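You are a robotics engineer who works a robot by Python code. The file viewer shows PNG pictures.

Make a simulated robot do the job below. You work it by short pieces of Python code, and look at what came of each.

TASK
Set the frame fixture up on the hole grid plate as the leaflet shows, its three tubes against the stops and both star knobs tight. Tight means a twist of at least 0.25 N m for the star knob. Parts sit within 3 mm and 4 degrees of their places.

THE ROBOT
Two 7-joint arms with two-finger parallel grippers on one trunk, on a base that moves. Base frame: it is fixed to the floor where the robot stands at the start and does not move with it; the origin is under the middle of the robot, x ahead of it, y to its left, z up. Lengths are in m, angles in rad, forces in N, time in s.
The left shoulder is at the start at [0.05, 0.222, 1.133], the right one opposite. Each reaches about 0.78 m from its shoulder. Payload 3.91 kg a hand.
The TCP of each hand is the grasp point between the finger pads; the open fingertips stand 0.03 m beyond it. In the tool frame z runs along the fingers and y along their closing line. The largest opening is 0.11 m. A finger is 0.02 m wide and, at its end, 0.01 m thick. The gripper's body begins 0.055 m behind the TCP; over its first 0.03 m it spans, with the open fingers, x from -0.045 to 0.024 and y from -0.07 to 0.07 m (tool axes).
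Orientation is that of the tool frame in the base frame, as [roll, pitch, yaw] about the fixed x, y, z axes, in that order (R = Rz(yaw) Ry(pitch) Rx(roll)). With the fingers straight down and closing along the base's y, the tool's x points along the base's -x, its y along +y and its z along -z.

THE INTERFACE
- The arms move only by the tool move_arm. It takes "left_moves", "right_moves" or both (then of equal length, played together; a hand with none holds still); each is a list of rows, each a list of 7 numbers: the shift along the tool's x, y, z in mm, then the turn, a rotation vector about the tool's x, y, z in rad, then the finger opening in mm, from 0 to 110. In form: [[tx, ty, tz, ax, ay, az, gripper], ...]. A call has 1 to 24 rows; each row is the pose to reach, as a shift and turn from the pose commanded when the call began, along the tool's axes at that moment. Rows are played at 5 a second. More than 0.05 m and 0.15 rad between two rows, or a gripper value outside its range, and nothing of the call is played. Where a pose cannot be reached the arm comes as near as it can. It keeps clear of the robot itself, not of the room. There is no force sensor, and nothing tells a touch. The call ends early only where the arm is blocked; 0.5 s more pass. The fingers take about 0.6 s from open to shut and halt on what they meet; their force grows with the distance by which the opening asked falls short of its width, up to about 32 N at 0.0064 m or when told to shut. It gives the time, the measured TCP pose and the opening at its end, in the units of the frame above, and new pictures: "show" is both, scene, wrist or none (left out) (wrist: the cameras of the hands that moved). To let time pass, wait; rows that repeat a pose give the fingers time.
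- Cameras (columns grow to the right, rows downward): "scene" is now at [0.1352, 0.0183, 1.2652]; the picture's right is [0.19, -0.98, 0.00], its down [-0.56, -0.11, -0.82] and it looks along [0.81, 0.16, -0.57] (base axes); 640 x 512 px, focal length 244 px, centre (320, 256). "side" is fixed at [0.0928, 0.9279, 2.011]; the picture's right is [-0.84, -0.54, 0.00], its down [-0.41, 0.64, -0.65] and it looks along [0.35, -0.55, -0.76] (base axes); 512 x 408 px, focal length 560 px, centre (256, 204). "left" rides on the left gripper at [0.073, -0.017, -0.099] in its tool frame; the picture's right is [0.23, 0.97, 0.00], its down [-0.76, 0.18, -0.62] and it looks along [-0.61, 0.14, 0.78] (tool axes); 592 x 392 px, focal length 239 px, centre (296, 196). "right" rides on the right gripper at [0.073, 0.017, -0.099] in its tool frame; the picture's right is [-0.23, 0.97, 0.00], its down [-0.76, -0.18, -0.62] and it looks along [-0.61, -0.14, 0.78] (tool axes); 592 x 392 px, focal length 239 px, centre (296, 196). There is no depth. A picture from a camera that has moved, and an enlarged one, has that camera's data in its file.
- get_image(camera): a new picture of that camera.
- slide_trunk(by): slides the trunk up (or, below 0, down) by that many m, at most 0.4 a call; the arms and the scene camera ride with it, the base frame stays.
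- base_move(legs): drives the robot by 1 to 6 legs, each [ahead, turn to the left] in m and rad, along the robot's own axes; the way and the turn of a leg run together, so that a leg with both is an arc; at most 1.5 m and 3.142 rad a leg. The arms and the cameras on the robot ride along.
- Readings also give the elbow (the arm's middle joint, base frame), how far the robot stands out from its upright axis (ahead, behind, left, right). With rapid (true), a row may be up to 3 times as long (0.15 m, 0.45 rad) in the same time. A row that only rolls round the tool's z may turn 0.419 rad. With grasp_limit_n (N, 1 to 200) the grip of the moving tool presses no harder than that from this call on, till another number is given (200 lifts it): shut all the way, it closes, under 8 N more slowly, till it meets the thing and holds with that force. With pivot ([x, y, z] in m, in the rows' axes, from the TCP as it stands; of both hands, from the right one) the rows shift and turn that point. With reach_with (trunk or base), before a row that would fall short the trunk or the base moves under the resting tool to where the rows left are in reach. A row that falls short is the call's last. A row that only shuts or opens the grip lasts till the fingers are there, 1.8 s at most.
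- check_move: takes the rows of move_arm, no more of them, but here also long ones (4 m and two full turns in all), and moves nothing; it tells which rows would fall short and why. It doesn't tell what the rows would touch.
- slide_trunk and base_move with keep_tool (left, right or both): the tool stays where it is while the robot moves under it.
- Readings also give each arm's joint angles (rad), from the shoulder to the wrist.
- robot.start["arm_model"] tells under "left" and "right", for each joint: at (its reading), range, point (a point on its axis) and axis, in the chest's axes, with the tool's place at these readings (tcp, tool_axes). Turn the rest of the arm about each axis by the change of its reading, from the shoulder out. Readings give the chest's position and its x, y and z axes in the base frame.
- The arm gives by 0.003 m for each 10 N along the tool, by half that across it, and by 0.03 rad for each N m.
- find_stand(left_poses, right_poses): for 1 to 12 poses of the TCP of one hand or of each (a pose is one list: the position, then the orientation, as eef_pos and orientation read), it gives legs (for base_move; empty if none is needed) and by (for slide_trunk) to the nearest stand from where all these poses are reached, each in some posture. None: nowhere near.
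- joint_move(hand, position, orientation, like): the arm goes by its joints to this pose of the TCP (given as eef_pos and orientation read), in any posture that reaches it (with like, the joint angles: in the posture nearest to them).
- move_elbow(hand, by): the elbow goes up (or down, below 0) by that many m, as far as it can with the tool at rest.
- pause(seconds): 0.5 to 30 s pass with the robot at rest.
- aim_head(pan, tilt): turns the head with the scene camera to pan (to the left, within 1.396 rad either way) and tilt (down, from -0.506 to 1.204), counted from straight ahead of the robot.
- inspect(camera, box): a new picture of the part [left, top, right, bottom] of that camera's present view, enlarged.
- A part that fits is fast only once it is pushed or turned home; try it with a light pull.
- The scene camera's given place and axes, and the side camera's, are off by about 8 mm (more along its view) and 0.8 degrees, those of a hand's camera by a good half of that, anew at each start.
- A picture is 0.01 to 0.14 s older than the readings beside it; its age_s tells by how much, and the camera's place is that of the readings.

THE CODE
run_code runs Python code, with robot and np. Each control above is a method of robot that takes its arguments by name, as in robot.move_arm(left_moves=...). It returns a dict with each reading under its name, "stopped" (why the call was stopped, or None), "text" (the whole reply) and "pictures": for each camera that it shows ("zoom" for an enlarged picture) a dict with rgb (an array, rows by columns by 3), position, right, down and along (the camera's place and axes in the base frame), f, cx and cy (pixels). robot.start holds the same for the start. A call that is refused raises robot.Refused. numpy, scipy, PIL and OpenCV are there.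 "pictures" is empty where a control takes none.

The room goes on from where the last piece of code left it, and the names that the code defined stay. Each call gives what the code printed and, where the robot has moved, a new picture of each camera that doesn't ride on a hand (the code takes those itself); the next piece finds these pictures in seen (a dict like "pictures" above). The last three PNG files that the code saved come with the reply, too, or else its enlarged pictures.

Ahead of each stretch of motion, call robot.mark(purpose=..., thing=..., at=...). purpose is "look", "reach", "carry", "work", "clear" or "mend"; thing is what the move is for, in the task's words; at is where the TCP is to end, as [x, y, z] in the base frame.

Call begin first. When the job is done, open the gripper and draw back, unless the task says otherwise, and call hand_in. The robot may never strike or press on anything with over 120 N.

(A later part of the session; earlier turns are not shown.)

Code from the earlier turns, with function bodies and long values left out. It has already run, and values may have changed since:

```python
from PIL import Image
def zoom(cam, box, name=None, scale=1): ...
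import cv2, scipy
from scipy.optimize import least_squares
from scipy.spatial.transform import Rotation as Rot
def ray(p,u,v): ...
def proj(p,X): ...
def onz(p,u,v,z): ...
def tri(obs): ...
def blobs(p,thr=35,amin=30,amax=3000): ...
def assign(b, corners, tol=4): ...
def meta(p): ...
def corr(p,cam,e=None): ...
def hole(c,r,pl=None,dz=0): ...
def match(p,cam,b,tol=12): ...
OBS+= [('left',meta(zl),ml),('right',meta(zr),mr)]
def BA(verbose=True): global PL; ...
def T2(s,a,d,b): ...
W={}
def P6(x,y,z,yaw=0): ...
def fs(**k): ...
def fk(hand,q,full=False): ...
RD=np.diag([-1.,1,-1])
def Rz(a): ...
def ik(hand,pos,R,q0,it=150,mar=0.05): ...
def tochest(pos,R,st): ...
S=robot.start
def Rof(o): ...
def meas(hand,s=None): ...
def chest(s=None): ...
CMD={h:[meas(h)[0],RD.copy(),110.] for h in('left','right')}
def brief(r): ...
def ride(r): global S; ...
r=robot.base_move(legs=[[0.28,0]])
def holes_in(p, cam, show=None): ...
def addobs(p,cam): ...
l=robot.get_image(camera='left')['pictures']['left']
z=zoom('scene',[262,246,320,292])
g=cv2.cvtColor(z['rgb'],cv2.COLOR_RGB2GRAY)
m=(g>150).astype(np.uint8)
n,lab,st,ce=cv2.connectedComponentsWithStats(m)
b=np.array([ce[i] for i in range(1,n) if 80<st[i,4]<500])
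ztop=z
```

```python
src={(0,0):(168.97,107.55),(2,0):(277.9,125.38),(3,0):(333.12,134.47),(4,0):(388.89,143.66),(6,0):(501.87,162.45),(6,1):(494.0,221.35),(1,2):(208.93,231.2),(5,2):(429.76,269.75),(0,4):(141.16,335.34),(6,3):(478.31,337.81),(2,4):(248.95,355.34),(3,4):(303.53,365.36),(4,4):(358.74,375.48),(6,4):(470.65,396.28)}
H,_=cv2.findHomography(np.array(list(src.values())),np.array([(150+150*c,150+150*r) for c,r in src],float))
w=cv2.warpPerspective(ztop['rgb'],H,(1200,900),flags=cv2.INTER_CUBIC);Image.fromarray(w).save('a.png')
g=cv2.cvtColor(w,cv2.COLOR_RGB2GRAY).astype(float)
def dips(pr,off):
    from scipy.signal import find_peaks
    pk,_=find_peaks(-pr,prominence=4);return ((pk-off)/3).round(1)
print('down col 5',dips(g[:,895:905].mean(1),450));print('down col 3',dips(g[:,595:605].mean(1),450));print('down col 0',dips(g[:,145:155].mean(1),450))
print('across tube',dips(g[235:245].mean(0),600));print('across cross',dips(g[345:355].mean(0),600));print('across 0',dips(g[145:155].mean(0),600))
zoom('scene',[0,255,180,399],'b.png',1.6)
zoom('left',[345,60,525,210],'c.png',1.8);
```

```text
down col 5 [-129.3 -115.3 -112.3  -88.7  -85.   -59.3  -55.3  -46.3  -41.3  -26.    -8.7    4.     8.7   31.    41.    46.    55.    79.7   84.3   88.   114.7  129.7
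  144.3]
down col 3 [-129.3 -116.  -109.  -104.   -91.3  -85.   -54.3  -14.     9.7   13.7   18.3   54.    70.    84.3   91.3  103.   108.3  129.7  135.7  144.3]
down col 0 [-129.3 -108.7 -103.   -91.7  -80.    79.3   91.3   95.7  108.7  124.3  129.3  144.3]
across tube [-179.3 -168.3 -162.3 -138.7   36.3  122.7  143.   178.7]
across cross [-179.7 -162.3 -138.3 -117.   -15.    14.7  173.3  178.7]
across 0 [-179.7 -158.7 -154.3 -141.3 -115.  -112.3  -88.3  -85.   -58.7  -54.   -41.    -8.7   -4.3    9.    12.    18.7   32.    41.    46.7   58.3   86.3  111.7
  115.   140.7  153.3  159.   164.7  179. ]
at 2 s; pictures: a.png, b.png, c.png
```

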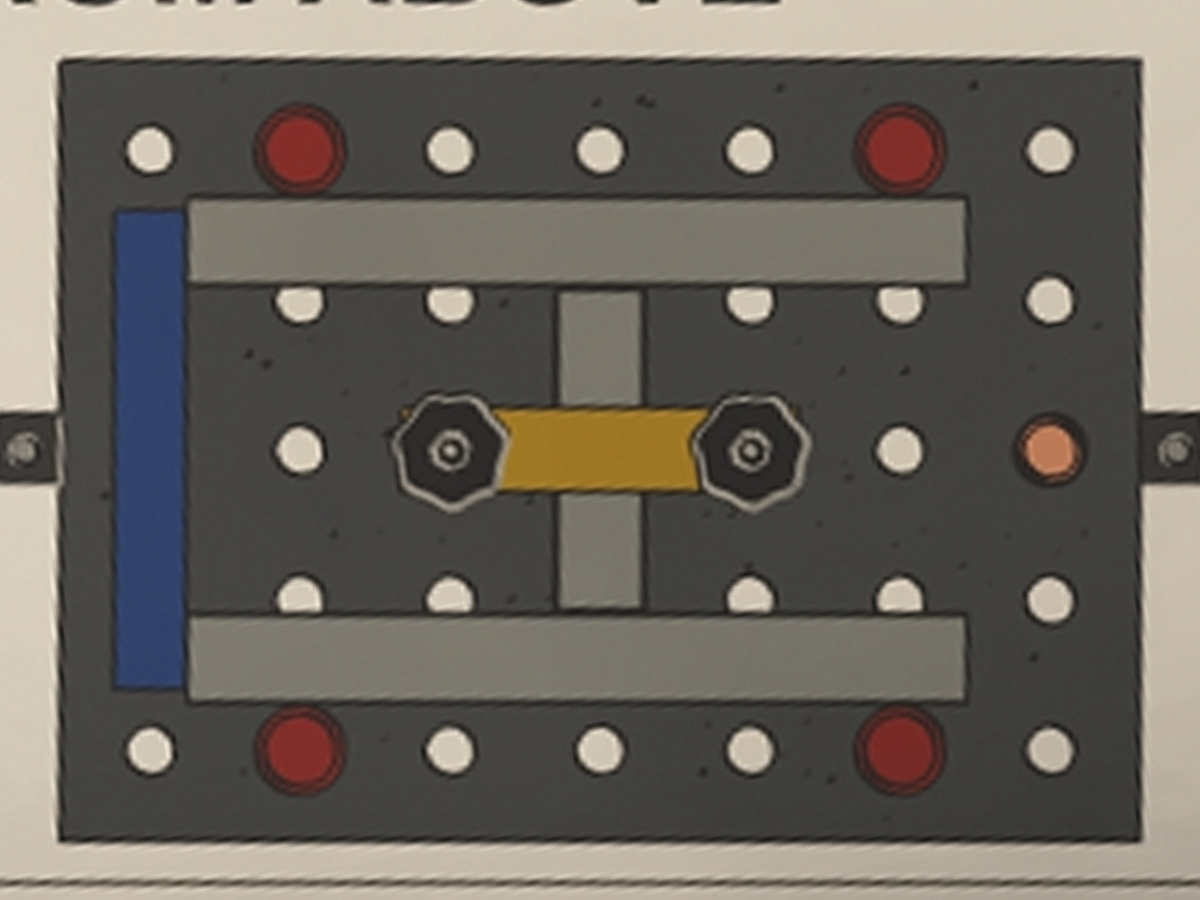

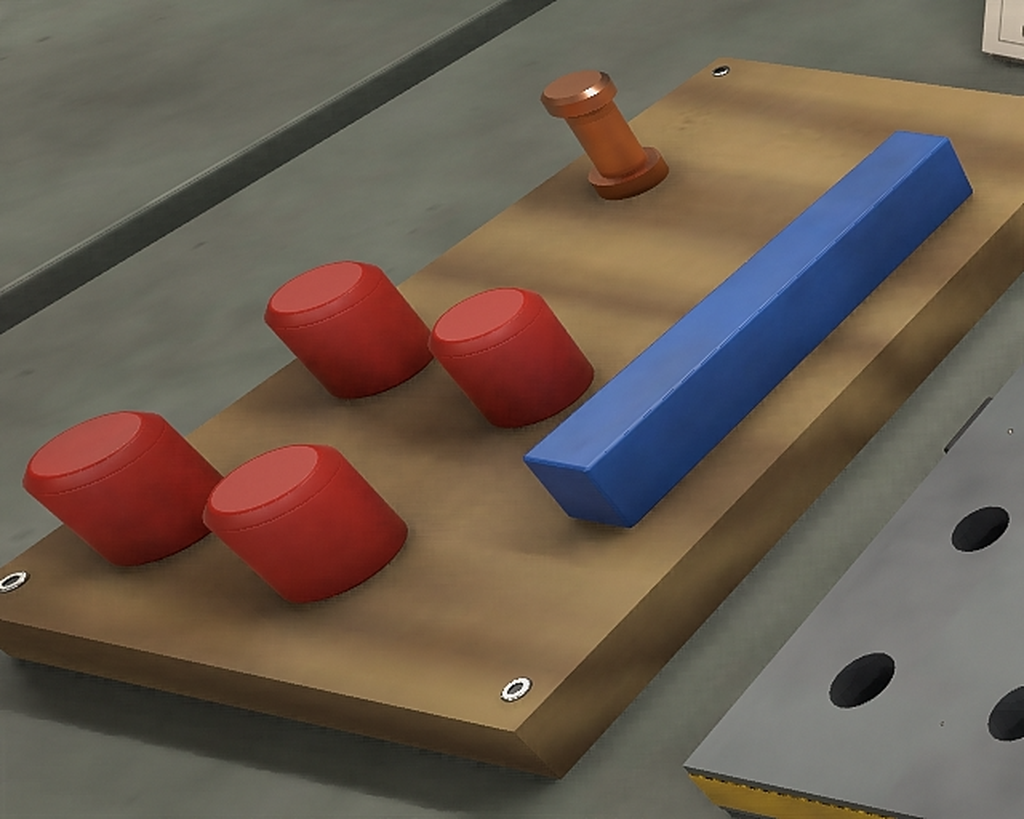

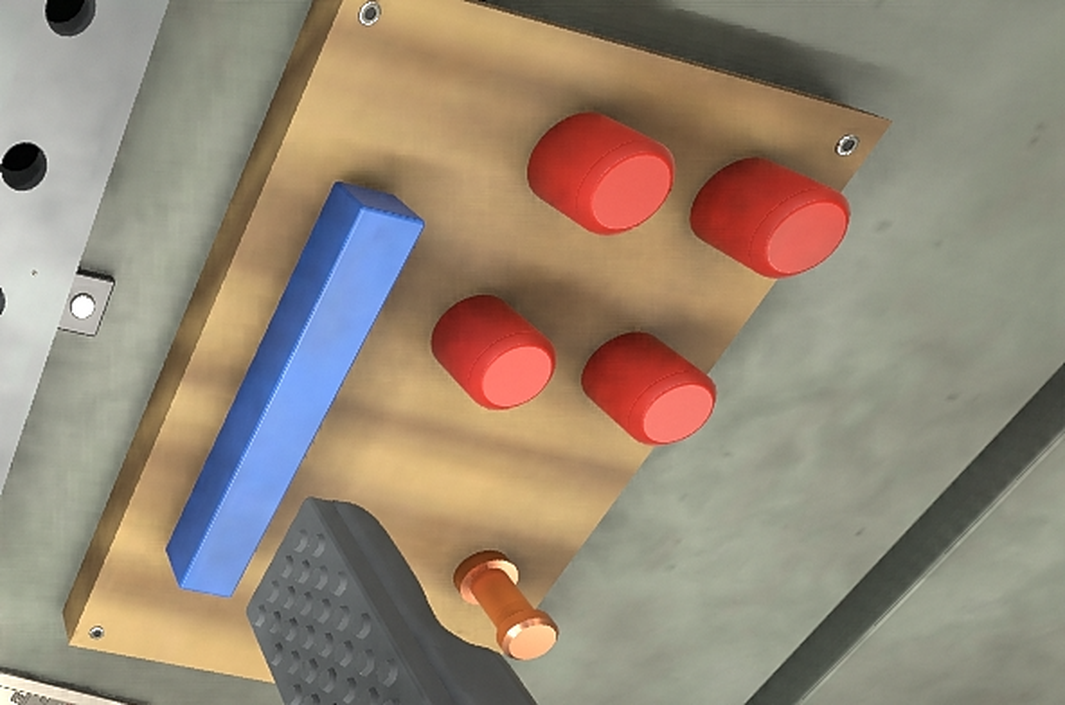

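```python
TH=np.linspace(0,2*np.pi,72,endpoint=False);CIRC=np.stack([np.cos(TH),np.sin(TH),0*TH],1)
def redmask(rgb):
    a=cv2.GaussianBlur(rgb,(0,0),0.8).astype(float)
    return ((a[...,0]>1.35*a[...,1])&(a[...,0]>1.25*a[...,2])&(a[...,1]<1.22*a[...,2]+6)&(a[...,0]>35)).astype(np.uint8)
def contour_pts(m,amin=200):
    cs,_=cv2.findContours(m,cv2.RETR_EXTERNAL,cv2.CHAIN_APPROX_NONE)
    cs=[c[:,0]+0.5 for c in cs if cv2.contourArea(c)>amin]
    return np.concatenate(cs) if cs else np.zeros((0,2))
def hulldist(uv,pts):
    from scipy.spatial import ConvexHull
    eq=ConvexHull(uv).equations
    return (pts@eq[:,:2].T+eq[:,2]).max(1)
def stopmodel(top,R=np.eye(3),r=0.015,h=0.040,cr=0.003,ch=0.005):
    P=np.concatenate([CIRC*(r-cr),CIRC*r-[0,0,ch],CIRC*r-[0,0,h]]);return P@R.T+top
def fitsil(views,model,x0,gate=(8,4,2.5),prior=None,draw=None):
    x=np.array(x0,float)
    for gt in gate:
        sel=[pts[np.abs(hulldist(proj(q,model(x)),pts)+0.5)<gt] for q,pts in views]
        def f(x):
            r=[hulldist(proj(q,model(x)),s)+0.5 for (q,_),s in zip(views,sel) if len(s)]
            if prior is not None:r.append((x-x0)/prior)
            return np.concatenate(r)
        s=least_squares(f,x,x_scale=1e-3,loss='soft_l1',f_scale=0.7);x=s.x
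    return x,np.sqrt((s.fun**2).mean()),[len(k) for k in sel]
v1=zoom('scene',[0,255,180,399]);v2=zoom('left',[345,60,525,210]);v3=zoom('side',[85,275,205,370])
views=[(corr(v,c),contour_pts(redmask(v['rgb']))) for v,c in((v1,'scene'),(v2,'left'),(v3,'side'))]
RED={}
for k in('redFL','redFR','redBL','redBR'):
    x,e,n=fitsil(views,lambda x:stopmodel(x[:3],r=x[3],h=x[4]),list(W[k]+[0,0.002,-0.0005])+[.015,.04]);RED[k]=x[:3];print(k,x,round(e,2),n)
ims=[]
for (q,pts),v in zip(views,(v1,v2,v3)):
    im=v['rgb'].copy()
    for k in RED:
        for u in proj(q,stopmodel(RED[k])): cv2.circle(im,(int(u[0]),int(u[1])),0,(0,255,0),-1)
    ims.append(im)
for im,nm in zip(ims,'abc'):Image.fromarray(im).save(nm+'.png')

def Rtool(yaw,tilt=(0,0)): return Rot.from_rotvec([tilt[0],tilt[1],0]).as_matrix()@Rz(yaw)@RD
def yawof(R): return np.arctan2(-R[1,0],-R[0,0])
YAW={h:yawof(CMD[h][1]) for h in CMD}
def state(hand):
    p,R,o=CMD[hand];y=yawof(R);y+=2*np.pi*np.round((YAW[hand]-y)/(2*np.pi))
    t=Rot.from_matrix(R@(Rz(y)@RD).T).as_rotvec()
    return np.array([*p,y+t[2],t[0],t[1],o])
def plan(hand,wps,vmax=0.046,v0=0.4,v1=0.25,acc=0.35,wmax=0.14):
    # wps: dicts p,yaw,o,tilt,r (corner radius); returns poses at 5 per second on a rounded path
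    V=[state(hand)];rad=[0]
    for w in wps:
        v=V[-1].copy()
        if 'p' in w:v[:3]=w['p']
        if 'd' in w:v[:3]+=w['d']
        if 'yaw' in w:v[3]=w['yaw']
        if 'tilt' in w:v[4:6]=w['tilt']
        if 'o' in w:v[6]=w['o']
        V.append(v);rad.append(w.get('r',0.03))
    def ln(d): 
        d=np.atleast_2d(d);return np.maximum(np.maximum(np.linalg.norm(d[:,:3],axis=1)/vmax,np.linalg.norm(d[:,3:6],axis=1)/wmax),1e-6)
    D=[V[0]]
    for i in range(1,len(V)):
        if i<len(V)-1:
            la=ln(V[i]-V[i-1])[0]*vmax;lb=ln(V[i+1]-V[i])[0]*vmax
            fa=min(rad[i]/la,0.5 if i>1 else 0.9);fb=min(rad[i]/lb,0.5 if i<len(V)-2 else 0.9)
            a=V[i]+(V[i-1]-V[i])*fa;b=V[i]+(V[i+1]-V[i])*fb
            for t in np.linspace(0,1,16):D.append((1-t)**2*a+2*t*(1-t)*V[i]+t*t*b)
        else:D.append(V[i])
    D=np.array(D);s=np.concatenate([[0],np.cumsum(ln(np.diff(D,axis=0)))]);L=s[-1]
    n=1
    while True:
        st=np.minimum(np.minimum(v0+acc*np.arange(n),v1+acc*np.arange(n)[::-1]),1.0)
        if st.sum()>=L:break
        n+=1
    ss=np.cumsum(st)*L/st.sum()
    return np.stack([np.interp(ss,s,D[:,j]) for j in range(7)],1)
def torows(hand,path):
    p0,R0,_=CMD[hand];rows=[]
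    for v in path:
        R=Rtool(v[3],v[4:6]);rows.append([float(t) for t in(*(R0.T@(v[:3]-p0)*1000),*Rot.from_matrix(R0.T@R).as_rotvec(),min(110,max(0,v[6])))])
    return rows
def check(hand,path):
    idx=np.unique(np.linspace(0,len(path)-1,min(len(path),24)).round().astype(int))
    r=robot.check_move(**{hand+'_moves':torows(hand,path[idx])});print(len(path),'rows:',r['text']);return 'every row' in r['text']
def play(paths,quiet=False,**kw):
    global S
    n=max(len(p) for p in paths.values())
    paths={h:np.concatenate([p,np.repeat(p[-1:],n-len(p),0)]) for h,p in paths.items()}
    for i in range(0,n,24):
        r=robot.move_arm(**{h+'_moves':torows(h,p[i:i+24]) for h,p in paths.items()},**kw);S=r
        for h,p in paths.items():
            v=p[i:i+24][-1];CMD[h]=[v[:3].copy(),Rtool(v[3],v[4:6]),v[6]];YAW[h]=v[3]
        if r['stopped']:
            print('STOPPED',r['text']);break
    if not quiet:brief(r)
    return r
def go(hand,wps,chk=True,kw={},**k):
    p=plan(hand,wps,**k)
    if chk and not check(hand,p): raise RuntimeError('not in reach')
    return play({hand:p},**kw)
def grip(hand,o,**kw):
    v=state(hand);v[6]=o;return play({hand:v[None]},**kw)
for yaw in (0,0.5,0.9):
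    print('yaw',yaw)
    for k in RED:
        q,e=ik('left',*tochest(RED[k],Rtool(yaw),(0.279,0,0,1.1335)),S['left_joint angles']);print(k,q.round(2),round(e,4))
    for k in[(1,0),(5,0),(1,4),(5,4),(6,2),(0,2)]:
        q,e=ik('left',*tochest(hole(*k,dz=0.04),Rtool(yaw),(0.279,0,0,1.1335)),S['left_joint angles']);print(k,q.round(2),round(e,4))
```

```text
redFL [0.5669 0.5674 0.9173 0.0149 0.0398] 1.11 [277, 153, 286]
redFR [0.5672 0.5019 0.9177 0.0146 0.0393] 1.03 [287, 192, 208]
redBL [0.6316 0.5676 0.9177 0.0147 0.0407] 1.04 [287, 146, 254]
redBR [0.632  0.5022 0.9175 0.0147 0.0402] 1.0 [273, 150, 205]
yaw 0
redFL [-1.1   1.35  1.1   1.84 -1.75  1.6  -2.95] 0.0575
redFR [-1.1   1.32  1.11  1.96 -1.7   1.61 -2.95] 0.0146
redBL [-1.1   1.55  1.02  1.66 -1.67  1.49 -2.95] 0.0528
redBR [-1.1   1.56  1.02  1.75 -1.61  1.5  -2.95] 0.0108
(1, 0) [-0.99  2.51  0.58  1.59 -1.04  1.01 -2.57] 0.0001
(5, 0) [-1.1   2.52  0.98  1.86 -1.29  1.04 -2.08] 0.0945
(1, 4) [-0.54  2.13  0.28  2.44 -1.49  1.   -2.07] 0.0001
(5, 4) [-1.1   2.52  1.06  2.37 -1.46  1.08 -1.52] 0.0452
(6, 2) [-1.1   2.52  1.06  2.12 -1.36  1.04 -1.78] 0.0978
(0, 2) [-0.72  2.18  0.39  2.01 -1.29  1.02 -2.45] 0.0
yaw 0.5
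redFL [-0.53  1.19  0.78  1.68 -1.88  1.82 -2.8 ] 0.0
redFR [-0.47  1.13  0.72  1.92 -1.88  1.88 -2.59] 0.0
redBL [ 0.04  1.33  0.15  1.48 -1.83  1.73 -2.77] 0.0001
redBR [ 0.14  1.63 -0.28  1.72 -1.54  1.43 -2.51] 0.0001
(1, 0) [-0.99  2.52  0.57  1.59 -1.03  1.   -2.07] 0.0
(5, 0) [-1.1   2.52  0.98  1.86 -1.29  1.04 -1.58] 0.0945
(1, 4) [-0.51  2.22  0.21  2.44 -1.45  0.91 -1.58] 0.0001
(5, 4) [-1.1   2.52  1.06  2.37 -1.46  1.08 -1.02] 0.0452
(6, 2) [-1.1   2.52  1.06  2.12 -1.36  1.04 -1.28] 0.0978
(0, 2) [-0.68  2.24  0.32  2.01 -1.24  0.96 -1.97] 0.0
yaw 0.9
redFL [ 0.45  1.9  -0.86  1.68 -1.3   1.18 -2.39] 0.0
redFR [ 0.47  1.92 -0.83  1.92 -1.37  1.16 -2.15] 0.0
redBL [ 0.22  1.58 -0.32  1.48 -1.55  1.47 -2.34] 0.0
redBR [ 0.22  1.61 -0.35  1.72 -1.55  1.44 -2.11] 0.0
(1, 0) [-0.99  2.52  0.57  1.59 -1.03  1.   -1.67] 0.0
(5, 0) [-1.1   2.52  0.98  1.86 -1.29  1.04 -1.18] 0.0945
(1, 4) [-0.48  2.3   0.16  2.44 -1.41  0.82 -1.2 ] 0.0001
(5, 4) [-1.1   2.52  1.06  2.37 -1.46  1.08 -0.62] 0.0452
(6, 2) [-1.1   2.52  1.06  2.12 -1.36  1.04 -0.88] 0.0977
(0, 2) [-0.66  2.29  0.26  2.01 -1.19  0.91 -1.6 ] 0.0
at 2 s; pictures: a.png, b.png, c.png
```

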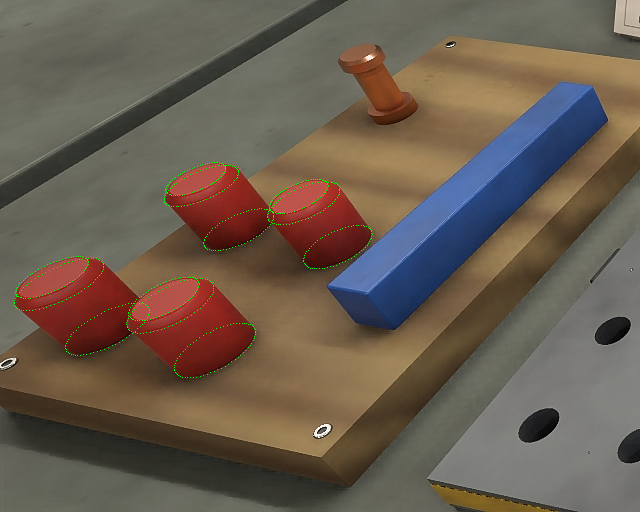

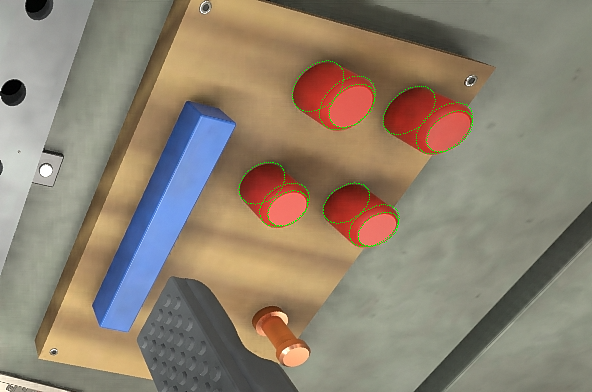

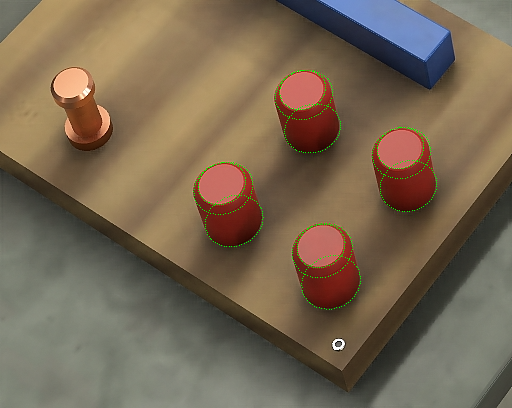

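```python
def chkroute(hand,L):
    path=np.array([[*p,y,0,0,45] for p,y in L]);r=robot.check_move(**{hand+'_moves':torows(hand,path)});print(r['text'])
up=np.array([0,0,0.09])
for y in (0.5,0.8):
    L=[]
    for k,h in(('redFR',(5,0)),('redBR',(1,0)),('redFL',(5,4))):
        L+=[(RED[k]+up,y),(RED[k],y),(RED[k]+up,y),(hole(*h,dz=.13),y),(hole(*h,dz=.04),y),(hole(*h,dz=.13),y)]
    chkroute('left',L)
    L=[]
    for p,h in((RED['redBL'],(1,4)),(W['cu'],(6,2))):
        L+=[(p+up,y),(p,y),(p+up,y),(hole(*h,dz=.13),y),(hole(*h,dz=.04),y),(hole(*h,dz=.13),y)]
    L+=[((.673,.437,1.0),0),((.673,.437,.91),0)]
    chkroute('left',L)
```

```text
every row is in reach
left hand would fall short: row 10, 11, 12, 13 (row 10: joint 1, 2 at its end (1 is at the shoulder); short by 0.084 m and 0.0 rad; another posture of the arm reaches the last pose; with reach_with the robot looks for a place from which the rows are in reach)
every row is in reach
left hand would fall short: row 10, 11, 12, 13 (row 10: joint 1, 2 at its end (1 is at the shoulder); short by 0.084 m and 0.0 rad; another posture of the arm reaches the last pose; with reach_with the robot looks for a place from which the rows are in reach)
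at 2 s; pictures: scene, side
```

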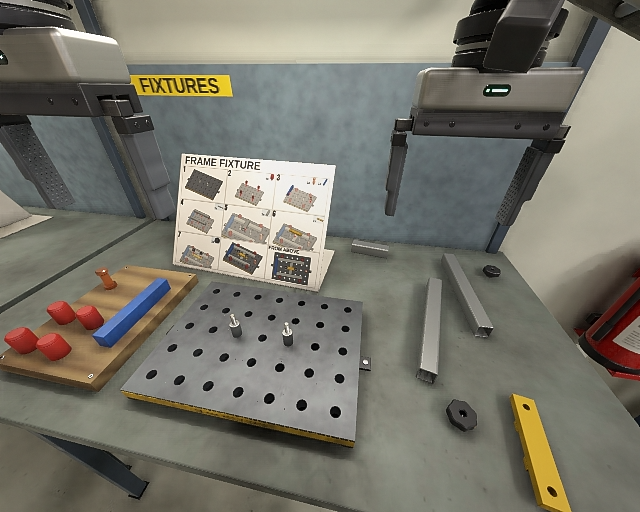

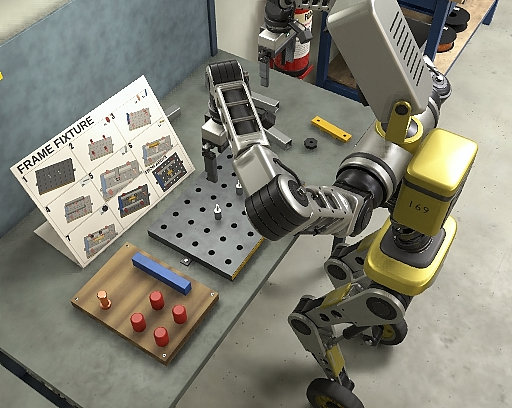

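```python
ST=(0.279,0,0,1.1335)
hov=RED['redFR']+[0,0,0.085]
seed=[1.2,1.6,-1.2,1.9,-1.5,1.7,-2.4]
for y in (0.5,0.7):
  qh,e=ik('left',*tochest(hov,Rtool(y),ST),seed);print(y,qh.round(2),e)
  q=qh
  for k,p in [('FR',RED['redFR']),('50',hole(5,0,dz=.04)),('FL',RED['redFL']),('54',hole(5,4,dz=.04)),('BL',RED['redBL']),('14',hole(1,4,dz=.04)),('cu',W['cu']),('62',hole(6,2,dz=.04))]:
    q,e=ik('left',*tochest(p,Rtool(y),ST),qh);print(k,q.round(2),round(e,4))
q0=np.array(S['left_joint angles'])
for t in np.linspace(0,1,9):
    p,R,ax,ps=fk('left',q0+(qh-q0)*t,True);print((p+[0.279,0,1.1335]).round(3),R[:,2].round(2),'elbow',(ps[3]+[0.279,0,1.1335]).round(3))
```

```text
0.5 [ 1.27  1.81 -1.13  1.91 -1.46  1.69 -2.52] 7.553068541589173e-07
FR [ 1.17  1.81 -1.34  1.92 -1.54  1.39 -2.52] 0.0
50 [ 1.32  0.35 -1.29  1.46 -1.83  1.73 -1.59] 0.0
FL [ 1.18  1.8  -1.35  1.68 -1.5   1.4  -2.75] 0.0
54 [ 1.24  0.51 -1.36  2.27 -1.77  1.79 -0.93] 0.0
BL [ 1.18  1.57 -1.26  1.48 -1.56  1.48 -2.74] 0.0
14 [ 1.16  1.36 -1.25  2.44 -1.68  1.58 -1.58] 0.0001
cu [ 1.27  1.19 -1.15  1.01 -1.74  1.63 -2.84] 0.0
62 [ 1.29  0.32 -1.34  1.81 -1.8   1.77 -1.2 ] 0.0
0.7 [ 1.26  1.81 -1.13  1.91 -1.45  1.68 -2.32] 6.217892188285011e-07
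FR [ 1.17  1.81 -1.34  1.92 -1.54  1.39 -2.32] 0.0
50 [ 1.32  0.35 -1.29  1.46 -1.83  1.73 -1.39] 0.0
FL [ 1.17  1.8  -1.35  1.68 -1.5   1.4  -2.55] 0.0
54 [ 1.23  0.5  -1.35  2.27 -1.77  1.8  -0.73] 0.0
BL [ 1.18  1.57 -1.26  1.48 -1.56  1.48 -2.54] 0.0
14 [ 1.16  1.36 -1.24  2.44 -1.68  1.58 -1.38] 0.0001
cu [ 1.27  1.18 -1.15  1.01 -1.74  1.63 -2.64] 0.0
62 [ 1.29  0.32 -1.34  1.81 -1.8   1.77 -1.01] 0.0
[0.588 0.26  1.19 ] [ 0. -0. -1.] elbow [0.365 0.439 1.336]
[0.59  0.315 1.187] [ 0.06  0.02 -1.  ] elbow [0.334 0.453 1.323]
[0.586 0.366 1.178] [ 0.09  0.03 -1.  ] elbow [0.307 0.466 1.304]
[0.577 0.411 1.16 ] [ 0.1   0.02 -0.99] elbow [0.286 0.478 1.281]
[0.569 0.447 1.134] [ 0.1   0.02 -0.99] elbow [0.272 0.489 1.255]
[0.562 0.473 1.103] [ 0.09  0.   -1.  ] elbow [0.265 0.498 1.228]
[0.56  0.49  1.069] [ 0.07 -0.01 -1.  ] elbow [0.264 0.505 1.202]
[0.561 0.499 1.035] [ 0.04 -0.01 -1.  ] elbow [0.27  0.511 1.178]
[0.567 0.502 1.003] [ 0. -0. -1.] elbow [0.281 0.516 1.158]
at 2 s; pictures: none, as the robot has not moved
```

```python
Y=0.6
qh,e=ik('left',*tochest(hov,Rtool(Y),ST),seed)
robot.mark(purpose='reach',thing='red stop',at=[float(t) for t in RED['redFR']])
r=robot.joint_move(hand='left',position=[float(t) for t in hov],orientation=[float(t) for t in Rot.from_matrix(Rtool(Y)).as_euler('xyz')],like=[float(t) for t in qh]);S=r
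CMD['left']=[hov.copy(),Rtool(Y),110.];YAW['left']=Y;brief(r)
def pic(cam,name=None,scale=1.6):
    p=robot.get_image(camera=cam)['pictures'][cam]
    if name: Image.fromarray(p['rgb']).resize((int(p['rgb'].shape[1]*scale),int(p['rgb'].shape[0]*scale)),Image.LANCZOS).save(name)
    return p
p=pic('left','a.png')
z=zoom('left',[160,0,460,200],'b.png',1.6)
vw=[(corr(z,'left'),contour_pts(redmask(z['rgb'])))]
for k in RED:
    x,e,n=fitsil(vw,lambda x:stopmodel(x[:3]),RED[k],gate=(14,7,3));print(k,x,((x-RED[k])*1000).round(1),round(e,2),n)
```

```text
t 5.7 stopped None
left [0.5677 0.5024 1.0025] yaw 34.3 open 0.1099 meas-cmd [ 0.5  0.5 -0.2] [ 0.7 -5.6 -1.4] q [1.215, 1.822, -1.101, 1.911, -1.449, 1.655, -2.429]
right [ 0.6746 -0.0803  1.1739] yaw -0.03 open 0.1101 meas-cmd [ 0.3  0.8 -0.6] [-0.6 -0.3 -0.6] q [1.911, 0.417, -1.248, 1.599, -1.213, 2.004, -1.829]
chest [0.28, 0.0003, 1.1372] [0.2763, -0.0034, -0.003]
redFL [0.5664 0.5701 0.9119] [-0.5  2.7 -5.4] 1.23 [205]
redFR [0.568  0.5037 0.9082] [ 0.8  1.9 -9.5] 1.29 [207]
redBL [0.6743 0.6096 0.8267] [ 42.8  42.  -91.1] 1.39 [138]
redBR [0.6375 0.5033 0.9076] [ 5.5  1.1 -9.9] 1.33 [206]
at 6 s; pictures: scene, side, a.png, b.png
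```

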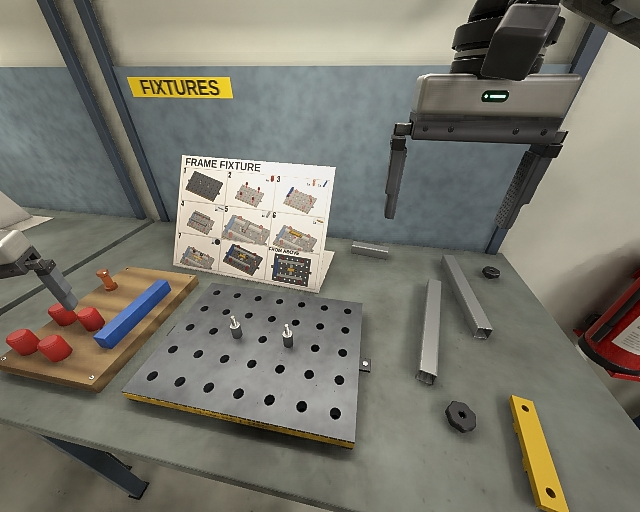

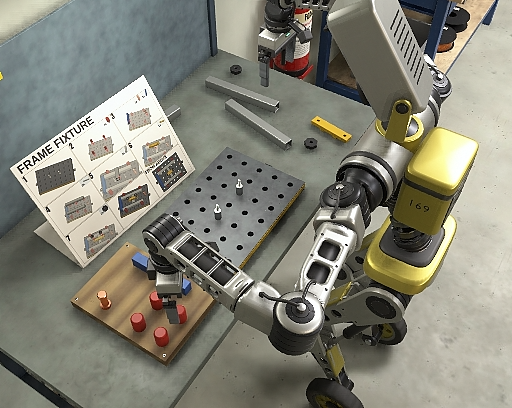

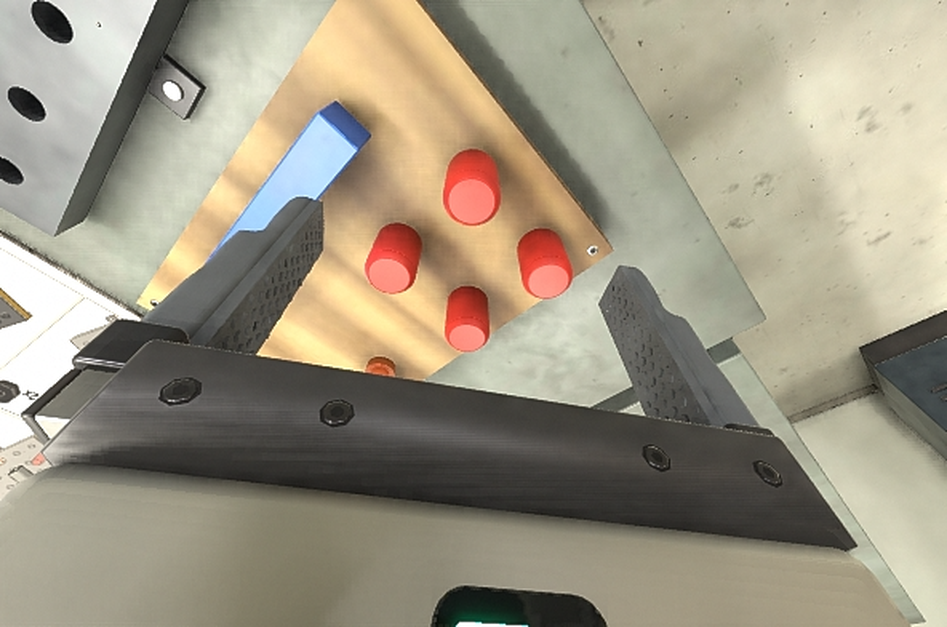

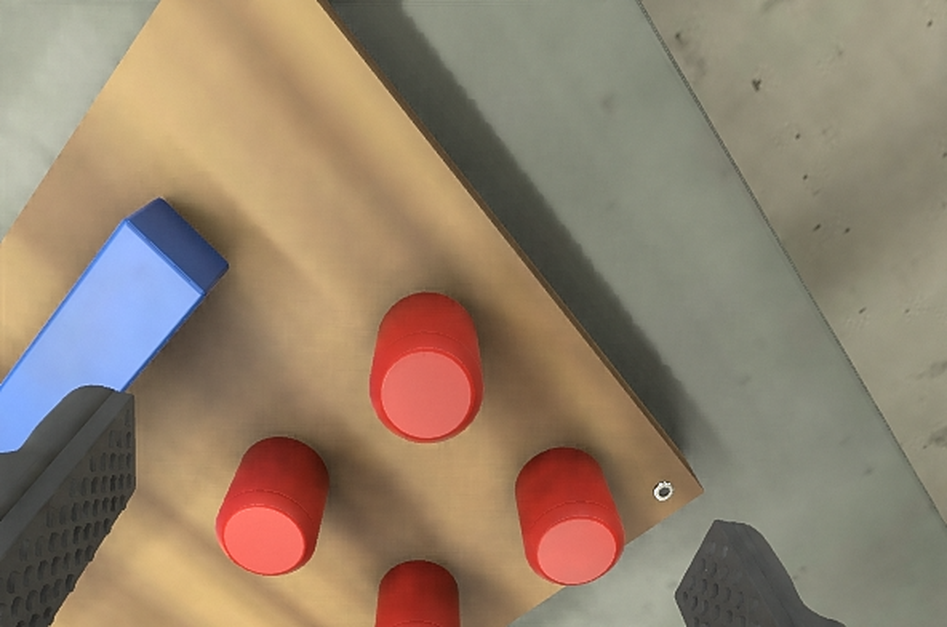

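```python
from scipy.ndimage import map_coordinates, gaussian_filter1d
from scipy.spatial import ConvexHull
def hullsamples(uv,step=3):
    h=ConvexHull(uv);P=uv[h.vertices];P=np.vstack([P,P[:1]]);d=np.linalg.norm(np.diff(P,axis=0),axis=1);s=np.concatenate([[0],np.cumsum(d)])
    t=np.arange(0,s[-1],step);i=np.searchsorted(s,t,'right')-1
    pts=np.stack([np.interp(t,s,P[:,0]),np.interp(t,s,P[:,1])],1);T=(P[i+1]-P[i])/d[i][:,None];N=np.stack([T[:,1],-T[:,0]],1)
    N*=np.sign(((pts-uv.mean(0))*N).sum(1))[:,None]
    return pts,N
def edgepts(rgb,pts,N,w,inside=None,minc=6):
    t=np.arange(-w-3,w+3.01,0.5);X=pts[:,None]+t[None,:,None]*N[:,None]-0.5
    Hh,Ww=rgb.shape[:2];ok=(X[...,0].min(1)>1)&(X[...,0].max(1)<Ww-2)&(X[...,1].min(1)>1)&(X[...,1].max(1)<Hh-2)
    pr=np.stack([map_coordinates(rgb[...,c].astype(float),[X[...,1],X[...,0]],order=1,mode='nearest') for c in range(3)],-1)
    g=np.linalg.norm(gaussian_filter1d(pr,2.0,axis=1,order=1),axis=2)*2
    sm=gaussian_filter1d(pr,1.5,axis=1)
    if inside is not None:
        ins=inside(sm).astype(float);w8=np.zeros_like(g);w8[:,6:-6]=ins[:,:-12]*(1-ins[:,12:]);g=g*w8
    g[:,:6]=0;g[:,-6:]=0
    j=g.argmax(1);k=np.arange(len(j));ok&=g[k,j]>minc
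    j=np.clip(j,1,len(t)-2);a,b,c=g[k,j-1],g[k,j],g[k,j+1];den=a-2*b+c;off=np.clip(np.where(np.abs(den)>1e-6,0.5*(a-c)/np.where(den==0,1,den),0),-1,1)
    return (pts+(t[j]+0.5*off)[:,None]*N)[ok]
isred=lambda a:(a[...,0]>1.4*a[...,1])&(a[...,1]<1.3*a[...,2]+10)&(a[...,0]>30)
def fitedge(views,model,x0,ws=(12,5,3),inside=None,prior=None,draw=None,keep=None,minc=6):
    # views: (corrected camera, rgb); model(x): points whose hull is the outline
    x=np.array(x0,float);x0=x.copy()
    for w in ws:
        E=[]
        for i,(q,rgb) in enumerate(views):
            pts,N=hullsamples(proj(q,model(x)));e=edgepts(rgb,pts,N,w,inside,minc)
            if keep is not None and len(e):e=e[keep(i,e)]
            E.append(e)
        def f(x):
            r=[hulldist(proj(q,model(x)),e) for (q,_),e in zip(views,E) if len(e)]
            if prior is not None:r.append((x-x0)/prior)
            return np.concatenate(r)
        s=least_squares(f,x,x_scale=1e-3,loss='cauchy',f_scale=max(0.5,w/6));x=s.x
    if draw:
        ims=[]
        for (q,rgb),e in zip(views,E):
            im=cv2.resize(rgb,None,fx=2,fy=2,interpolation=cv2.INTER_CUBIC)
            for u in hullsamples(proj(q,model(x)),4)[0]: cv2.circle(im,(int(u[0]*2),int(u[1]*2)),1,(0,255,0),-1)
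            for u in e: cv2.circle(im,(int(u[0]*2),int(u[1]*2)),0,(0,0,255),-1)
            ims.append(im)
        for im,nm in zip(ims,draw):Image.fromarray(im).save(nm+'.png')
    return x,round(float(np.median(np.abs(s.fun))),2),[len(e) for e in E]
vs=[(corr(v,c),v['rgb']) for v,c in((v1,'scene'),(v2,'left'),(v3,'side'))]
for k in RED:
    x,e,n=fitedge(vs,lambda x:stopmodel(x[:3],r=x[3],h=x[4],cr=x[5],ch=x[6]),list(RED[k])+[.015,.04,.003,.005],inside=isred);print(k,x,e,n)
vw=[(corr(z,'left'),z['rgb'])]
for k in ('redFL','redBR','redFR'):
    x,e,n=fitedge(vw,lambda x:stopmodel(x[:3]),RED[k],inside=isred,draw='a');print(k,x,((x-RED[k])*1000).round(1),e,n)
    x,e,n=fitedge(vw,lambda x:stopmodel([*x,RED[k][2]]),RED[k][:2],inside=isred);print('   fixed z',((x-RED[k][:2])*1000).round(1),e,n)
```

```text
redFL [0.5672 0.5674 0.9167 0.0149 0.0391 0.0026 0.0042] 0.2 [102, 81, 81]
redFR [0.5675 0.5024 0.917  0.0149 0.0395 0.0039 0.0045] 0.2 [101, 77, 79]
redBL [0.6322 0.5677 0.9166 0.0148 0.0391 0.0025 0.004 ] 0.17 [92, 71, 81]
redBR [0.6325 0.5027 0.9174 0.0149 0.0398 0.0038 0.0055] 0.21 [91, 68, 78]
redFL [0.5658 0.5669 0.9158] [-1.  -0.5 -1.5] 0.09 [83]
   fixed z [-1.4 -1.2] 0.21 [83]
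redBR [0.6319 0.5018 0.9158] [-0.1 -0.4 -1.8] 0.14 [83]
   fixed z [-1.  -0.8] 0.29 [84]
redFR [0.5662 0.5013 0.9161] [-0.9 -0.6 -1.6] 0.12 [89]
   fixed z [-1.3 -1. ] 0.3 [90]
at 6 s; pictures: a.png
```

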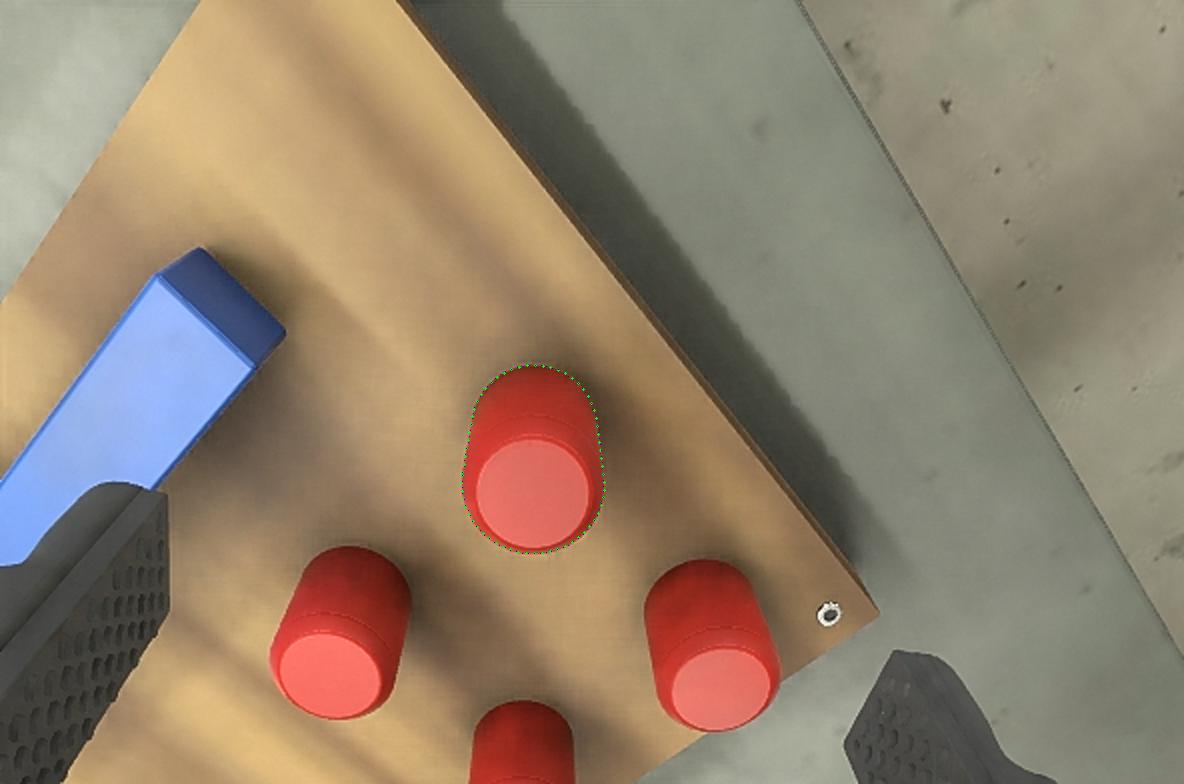

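```python
tgt=np.array([0.5662,0.5013,0.917])
r=go('left',[dict(p=tgt+[0,0,0.045],o=46,r=0.01),dict(p=tgt)],vmax=0.035)
z=zoom('left',[170,70,430,242],'a.png',1.6)
x,e,n=fitedge([(corr(z,'left'),z['rgb'])],lambda x:stopmodel(x[:3]),tgt,inside=isred,draw='b');p,R=meas('left');print(x,e,n,'in tool',(R.T@(x-p)*1000).round(1))
```

```text
5 rows: every row is in reach
t 7.2 stopped None
left [0.5674 0.5019 0.9177] yaw 34.3 open 0.0457 meas-cmd [1.2 0.6 0.7] [-0.4 -3.9 -1.4] q [1.121, 1.819, -1.3, 1.929, -1.529, 1.375, -2.423]
right [ 0.6746 -0.0803  1.1742] yaw -0.03 open 0.1101 meas-cmd [ 0.3  0.8 -0.3] [-0.6 -0.3 -0.6] q [1.918, 0.414, -1.244, 1.592, -1.21, 2.009, -1.831]
chest [0.28, 0.0004, 1.1338] [0.2763, -0.0034, -0.003]
[0.5675 0.5023 0.9154] 0.3 [160] in tool [-0.3  0.3  2.3]
at 7 s; pictures: scene, side, a.png, b.png
```

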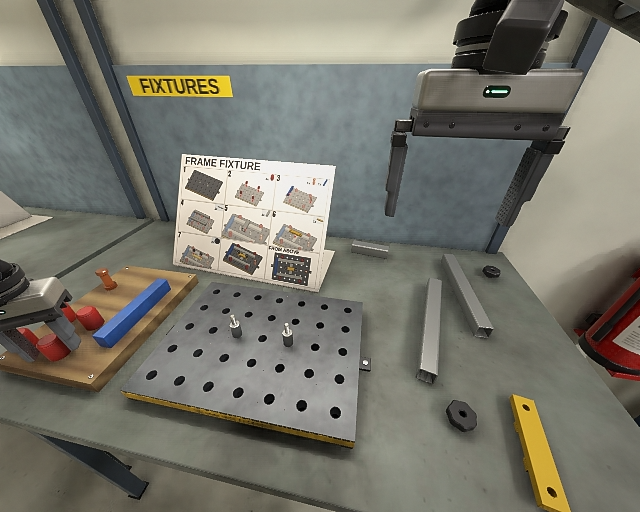

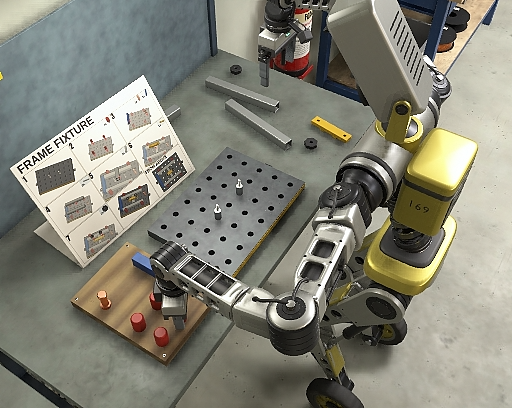

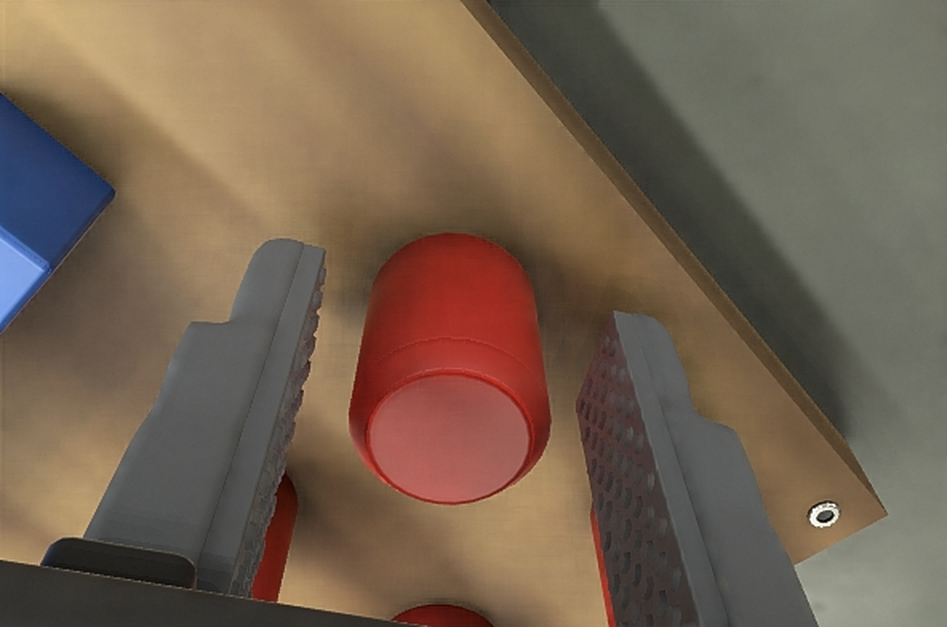

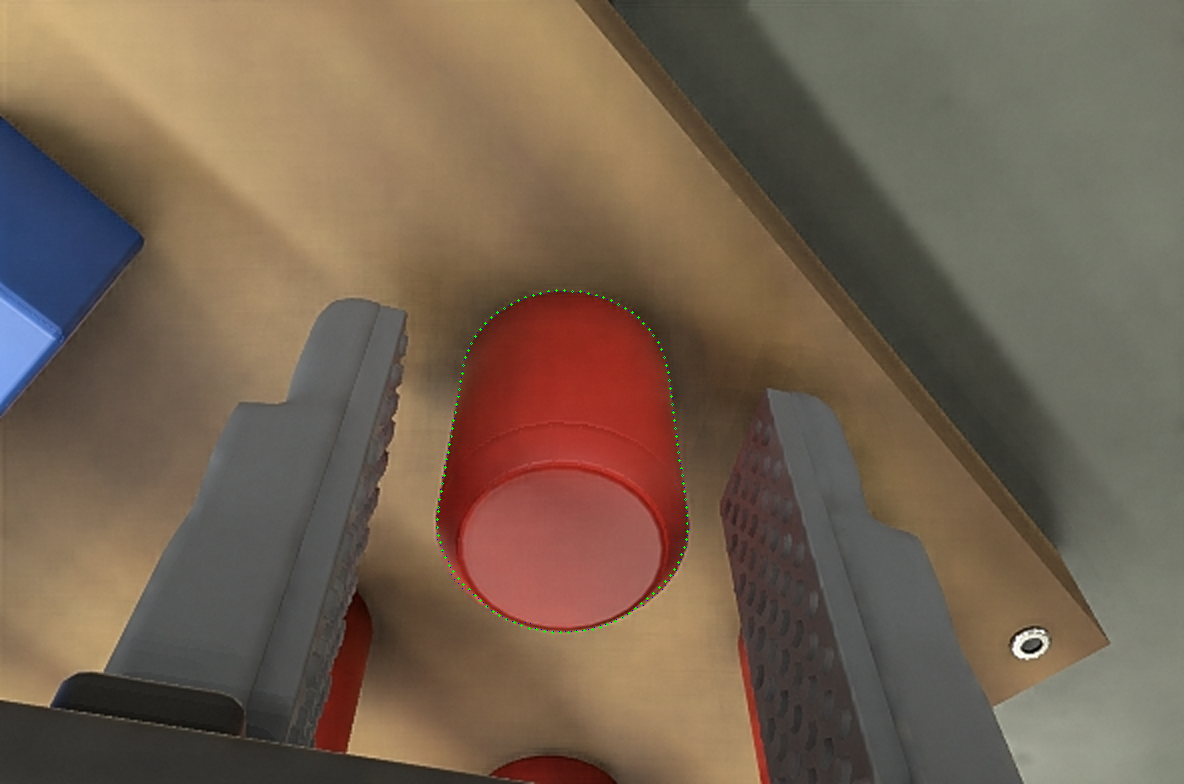

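```python
zpre=z
x,e,n=fitedge([(corr(z,'left'),z['rgb'])],lambda x:stopmodel(x[:3],cr=x[3],ch=x[4]),[.5675,.5023,.9154,.003,.007],inside=isred);print(x,e,n)
SH=dict(cr=x[3],ch=x[4])
r=grip('left',0)
z=zoom('left',[170,70,430,242])
def heldstop(z,x0=(0,0,0.002),draw=None):
    p,R=meas('left')
    x,e,n=fitedge([(corr(z,'left'),z['rgb'])],lambda x:stopmodel(x[:3],**SH)*[1,1,1],p+R@np.array(x0),inside=isred,draw=draw)
    print('stop top',x,e,n,'in tool',(R.T@(x-p)*1000).round(1));return x
heldstop(z)
if 0.024<r['left_opening']<0.032:
    p0=CMD['left'][0].copy();h=hole(1,0,dz=0.078)
    robot.mark(purpose='carry',thing='red stop',at=[float(t) for t in hole(1,0,dz=0.042)])
    r=go('left',[dict(p=p0+[0,0,0.10],r=0.045),dict(p=[h[0],h[1],1.005],r=0.045),dict(p=h)],v0=0.25)
    pic('left','a.png');z=zoom('left',[170,70,430,242],'b.png',1.6)
```

```text
[0.5674 0.5021 0.9162 0.0036 0.0048] 0.12 [160]
t 8.1 stopped None
left [0.5674 0.502  0.9174] yaw 34.3 open 0.0289 meas-cmd [1.2 0.7 0.4] [-0.4 -3.9 -1.4] q [1.119, 1.819, -1.3, 1.929, -1.529, 1.374, -2.423]
right [ 0.6746 -0.0803  1.1741] yaw -0.03 open 0.1101 meas-cmd [ 0.3  0.8 -0.4] [-0.6 -0.3 -0.6] q [1.918, 0.414, -1.244, 1.592, -1.21, 2.009, -1.831]
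chest [0.28, 0.0004, 1.1338] [0.2763, -0.0034, -0.003]
stop top [0.5669 0.5027 0.9161] 0.23 [143] in tool [-0.   0.9  1.3]
12 rows: every row is in reach
t 10.9 stopped None
left [0.7647 0.268  0.9575] yaw 34.3 open 0.0289 meas-cmd [ 1.1 -0.4  0.8] [ 0.7 -5.6 -1.4] q [1.328, 0.857, -1.197, 1.599, -1.73, 1.759, -1.847]
right [ 0.6749 -0.0802  1.174 ] yaw -0.03 open 0.1101 meas-cmd [ 0.6  0.9 -0.5] [-0.6 -0.3 -0.6] q [1.908, 0.421, -1.25, 1.606, -1.216, 1.998, -1.827]
chest [0.2801, 0.0004, 1.1396] [0.2763, -0.0034, -0.003]
at 11 s; pictures: scene, side, a.png, b.png
```

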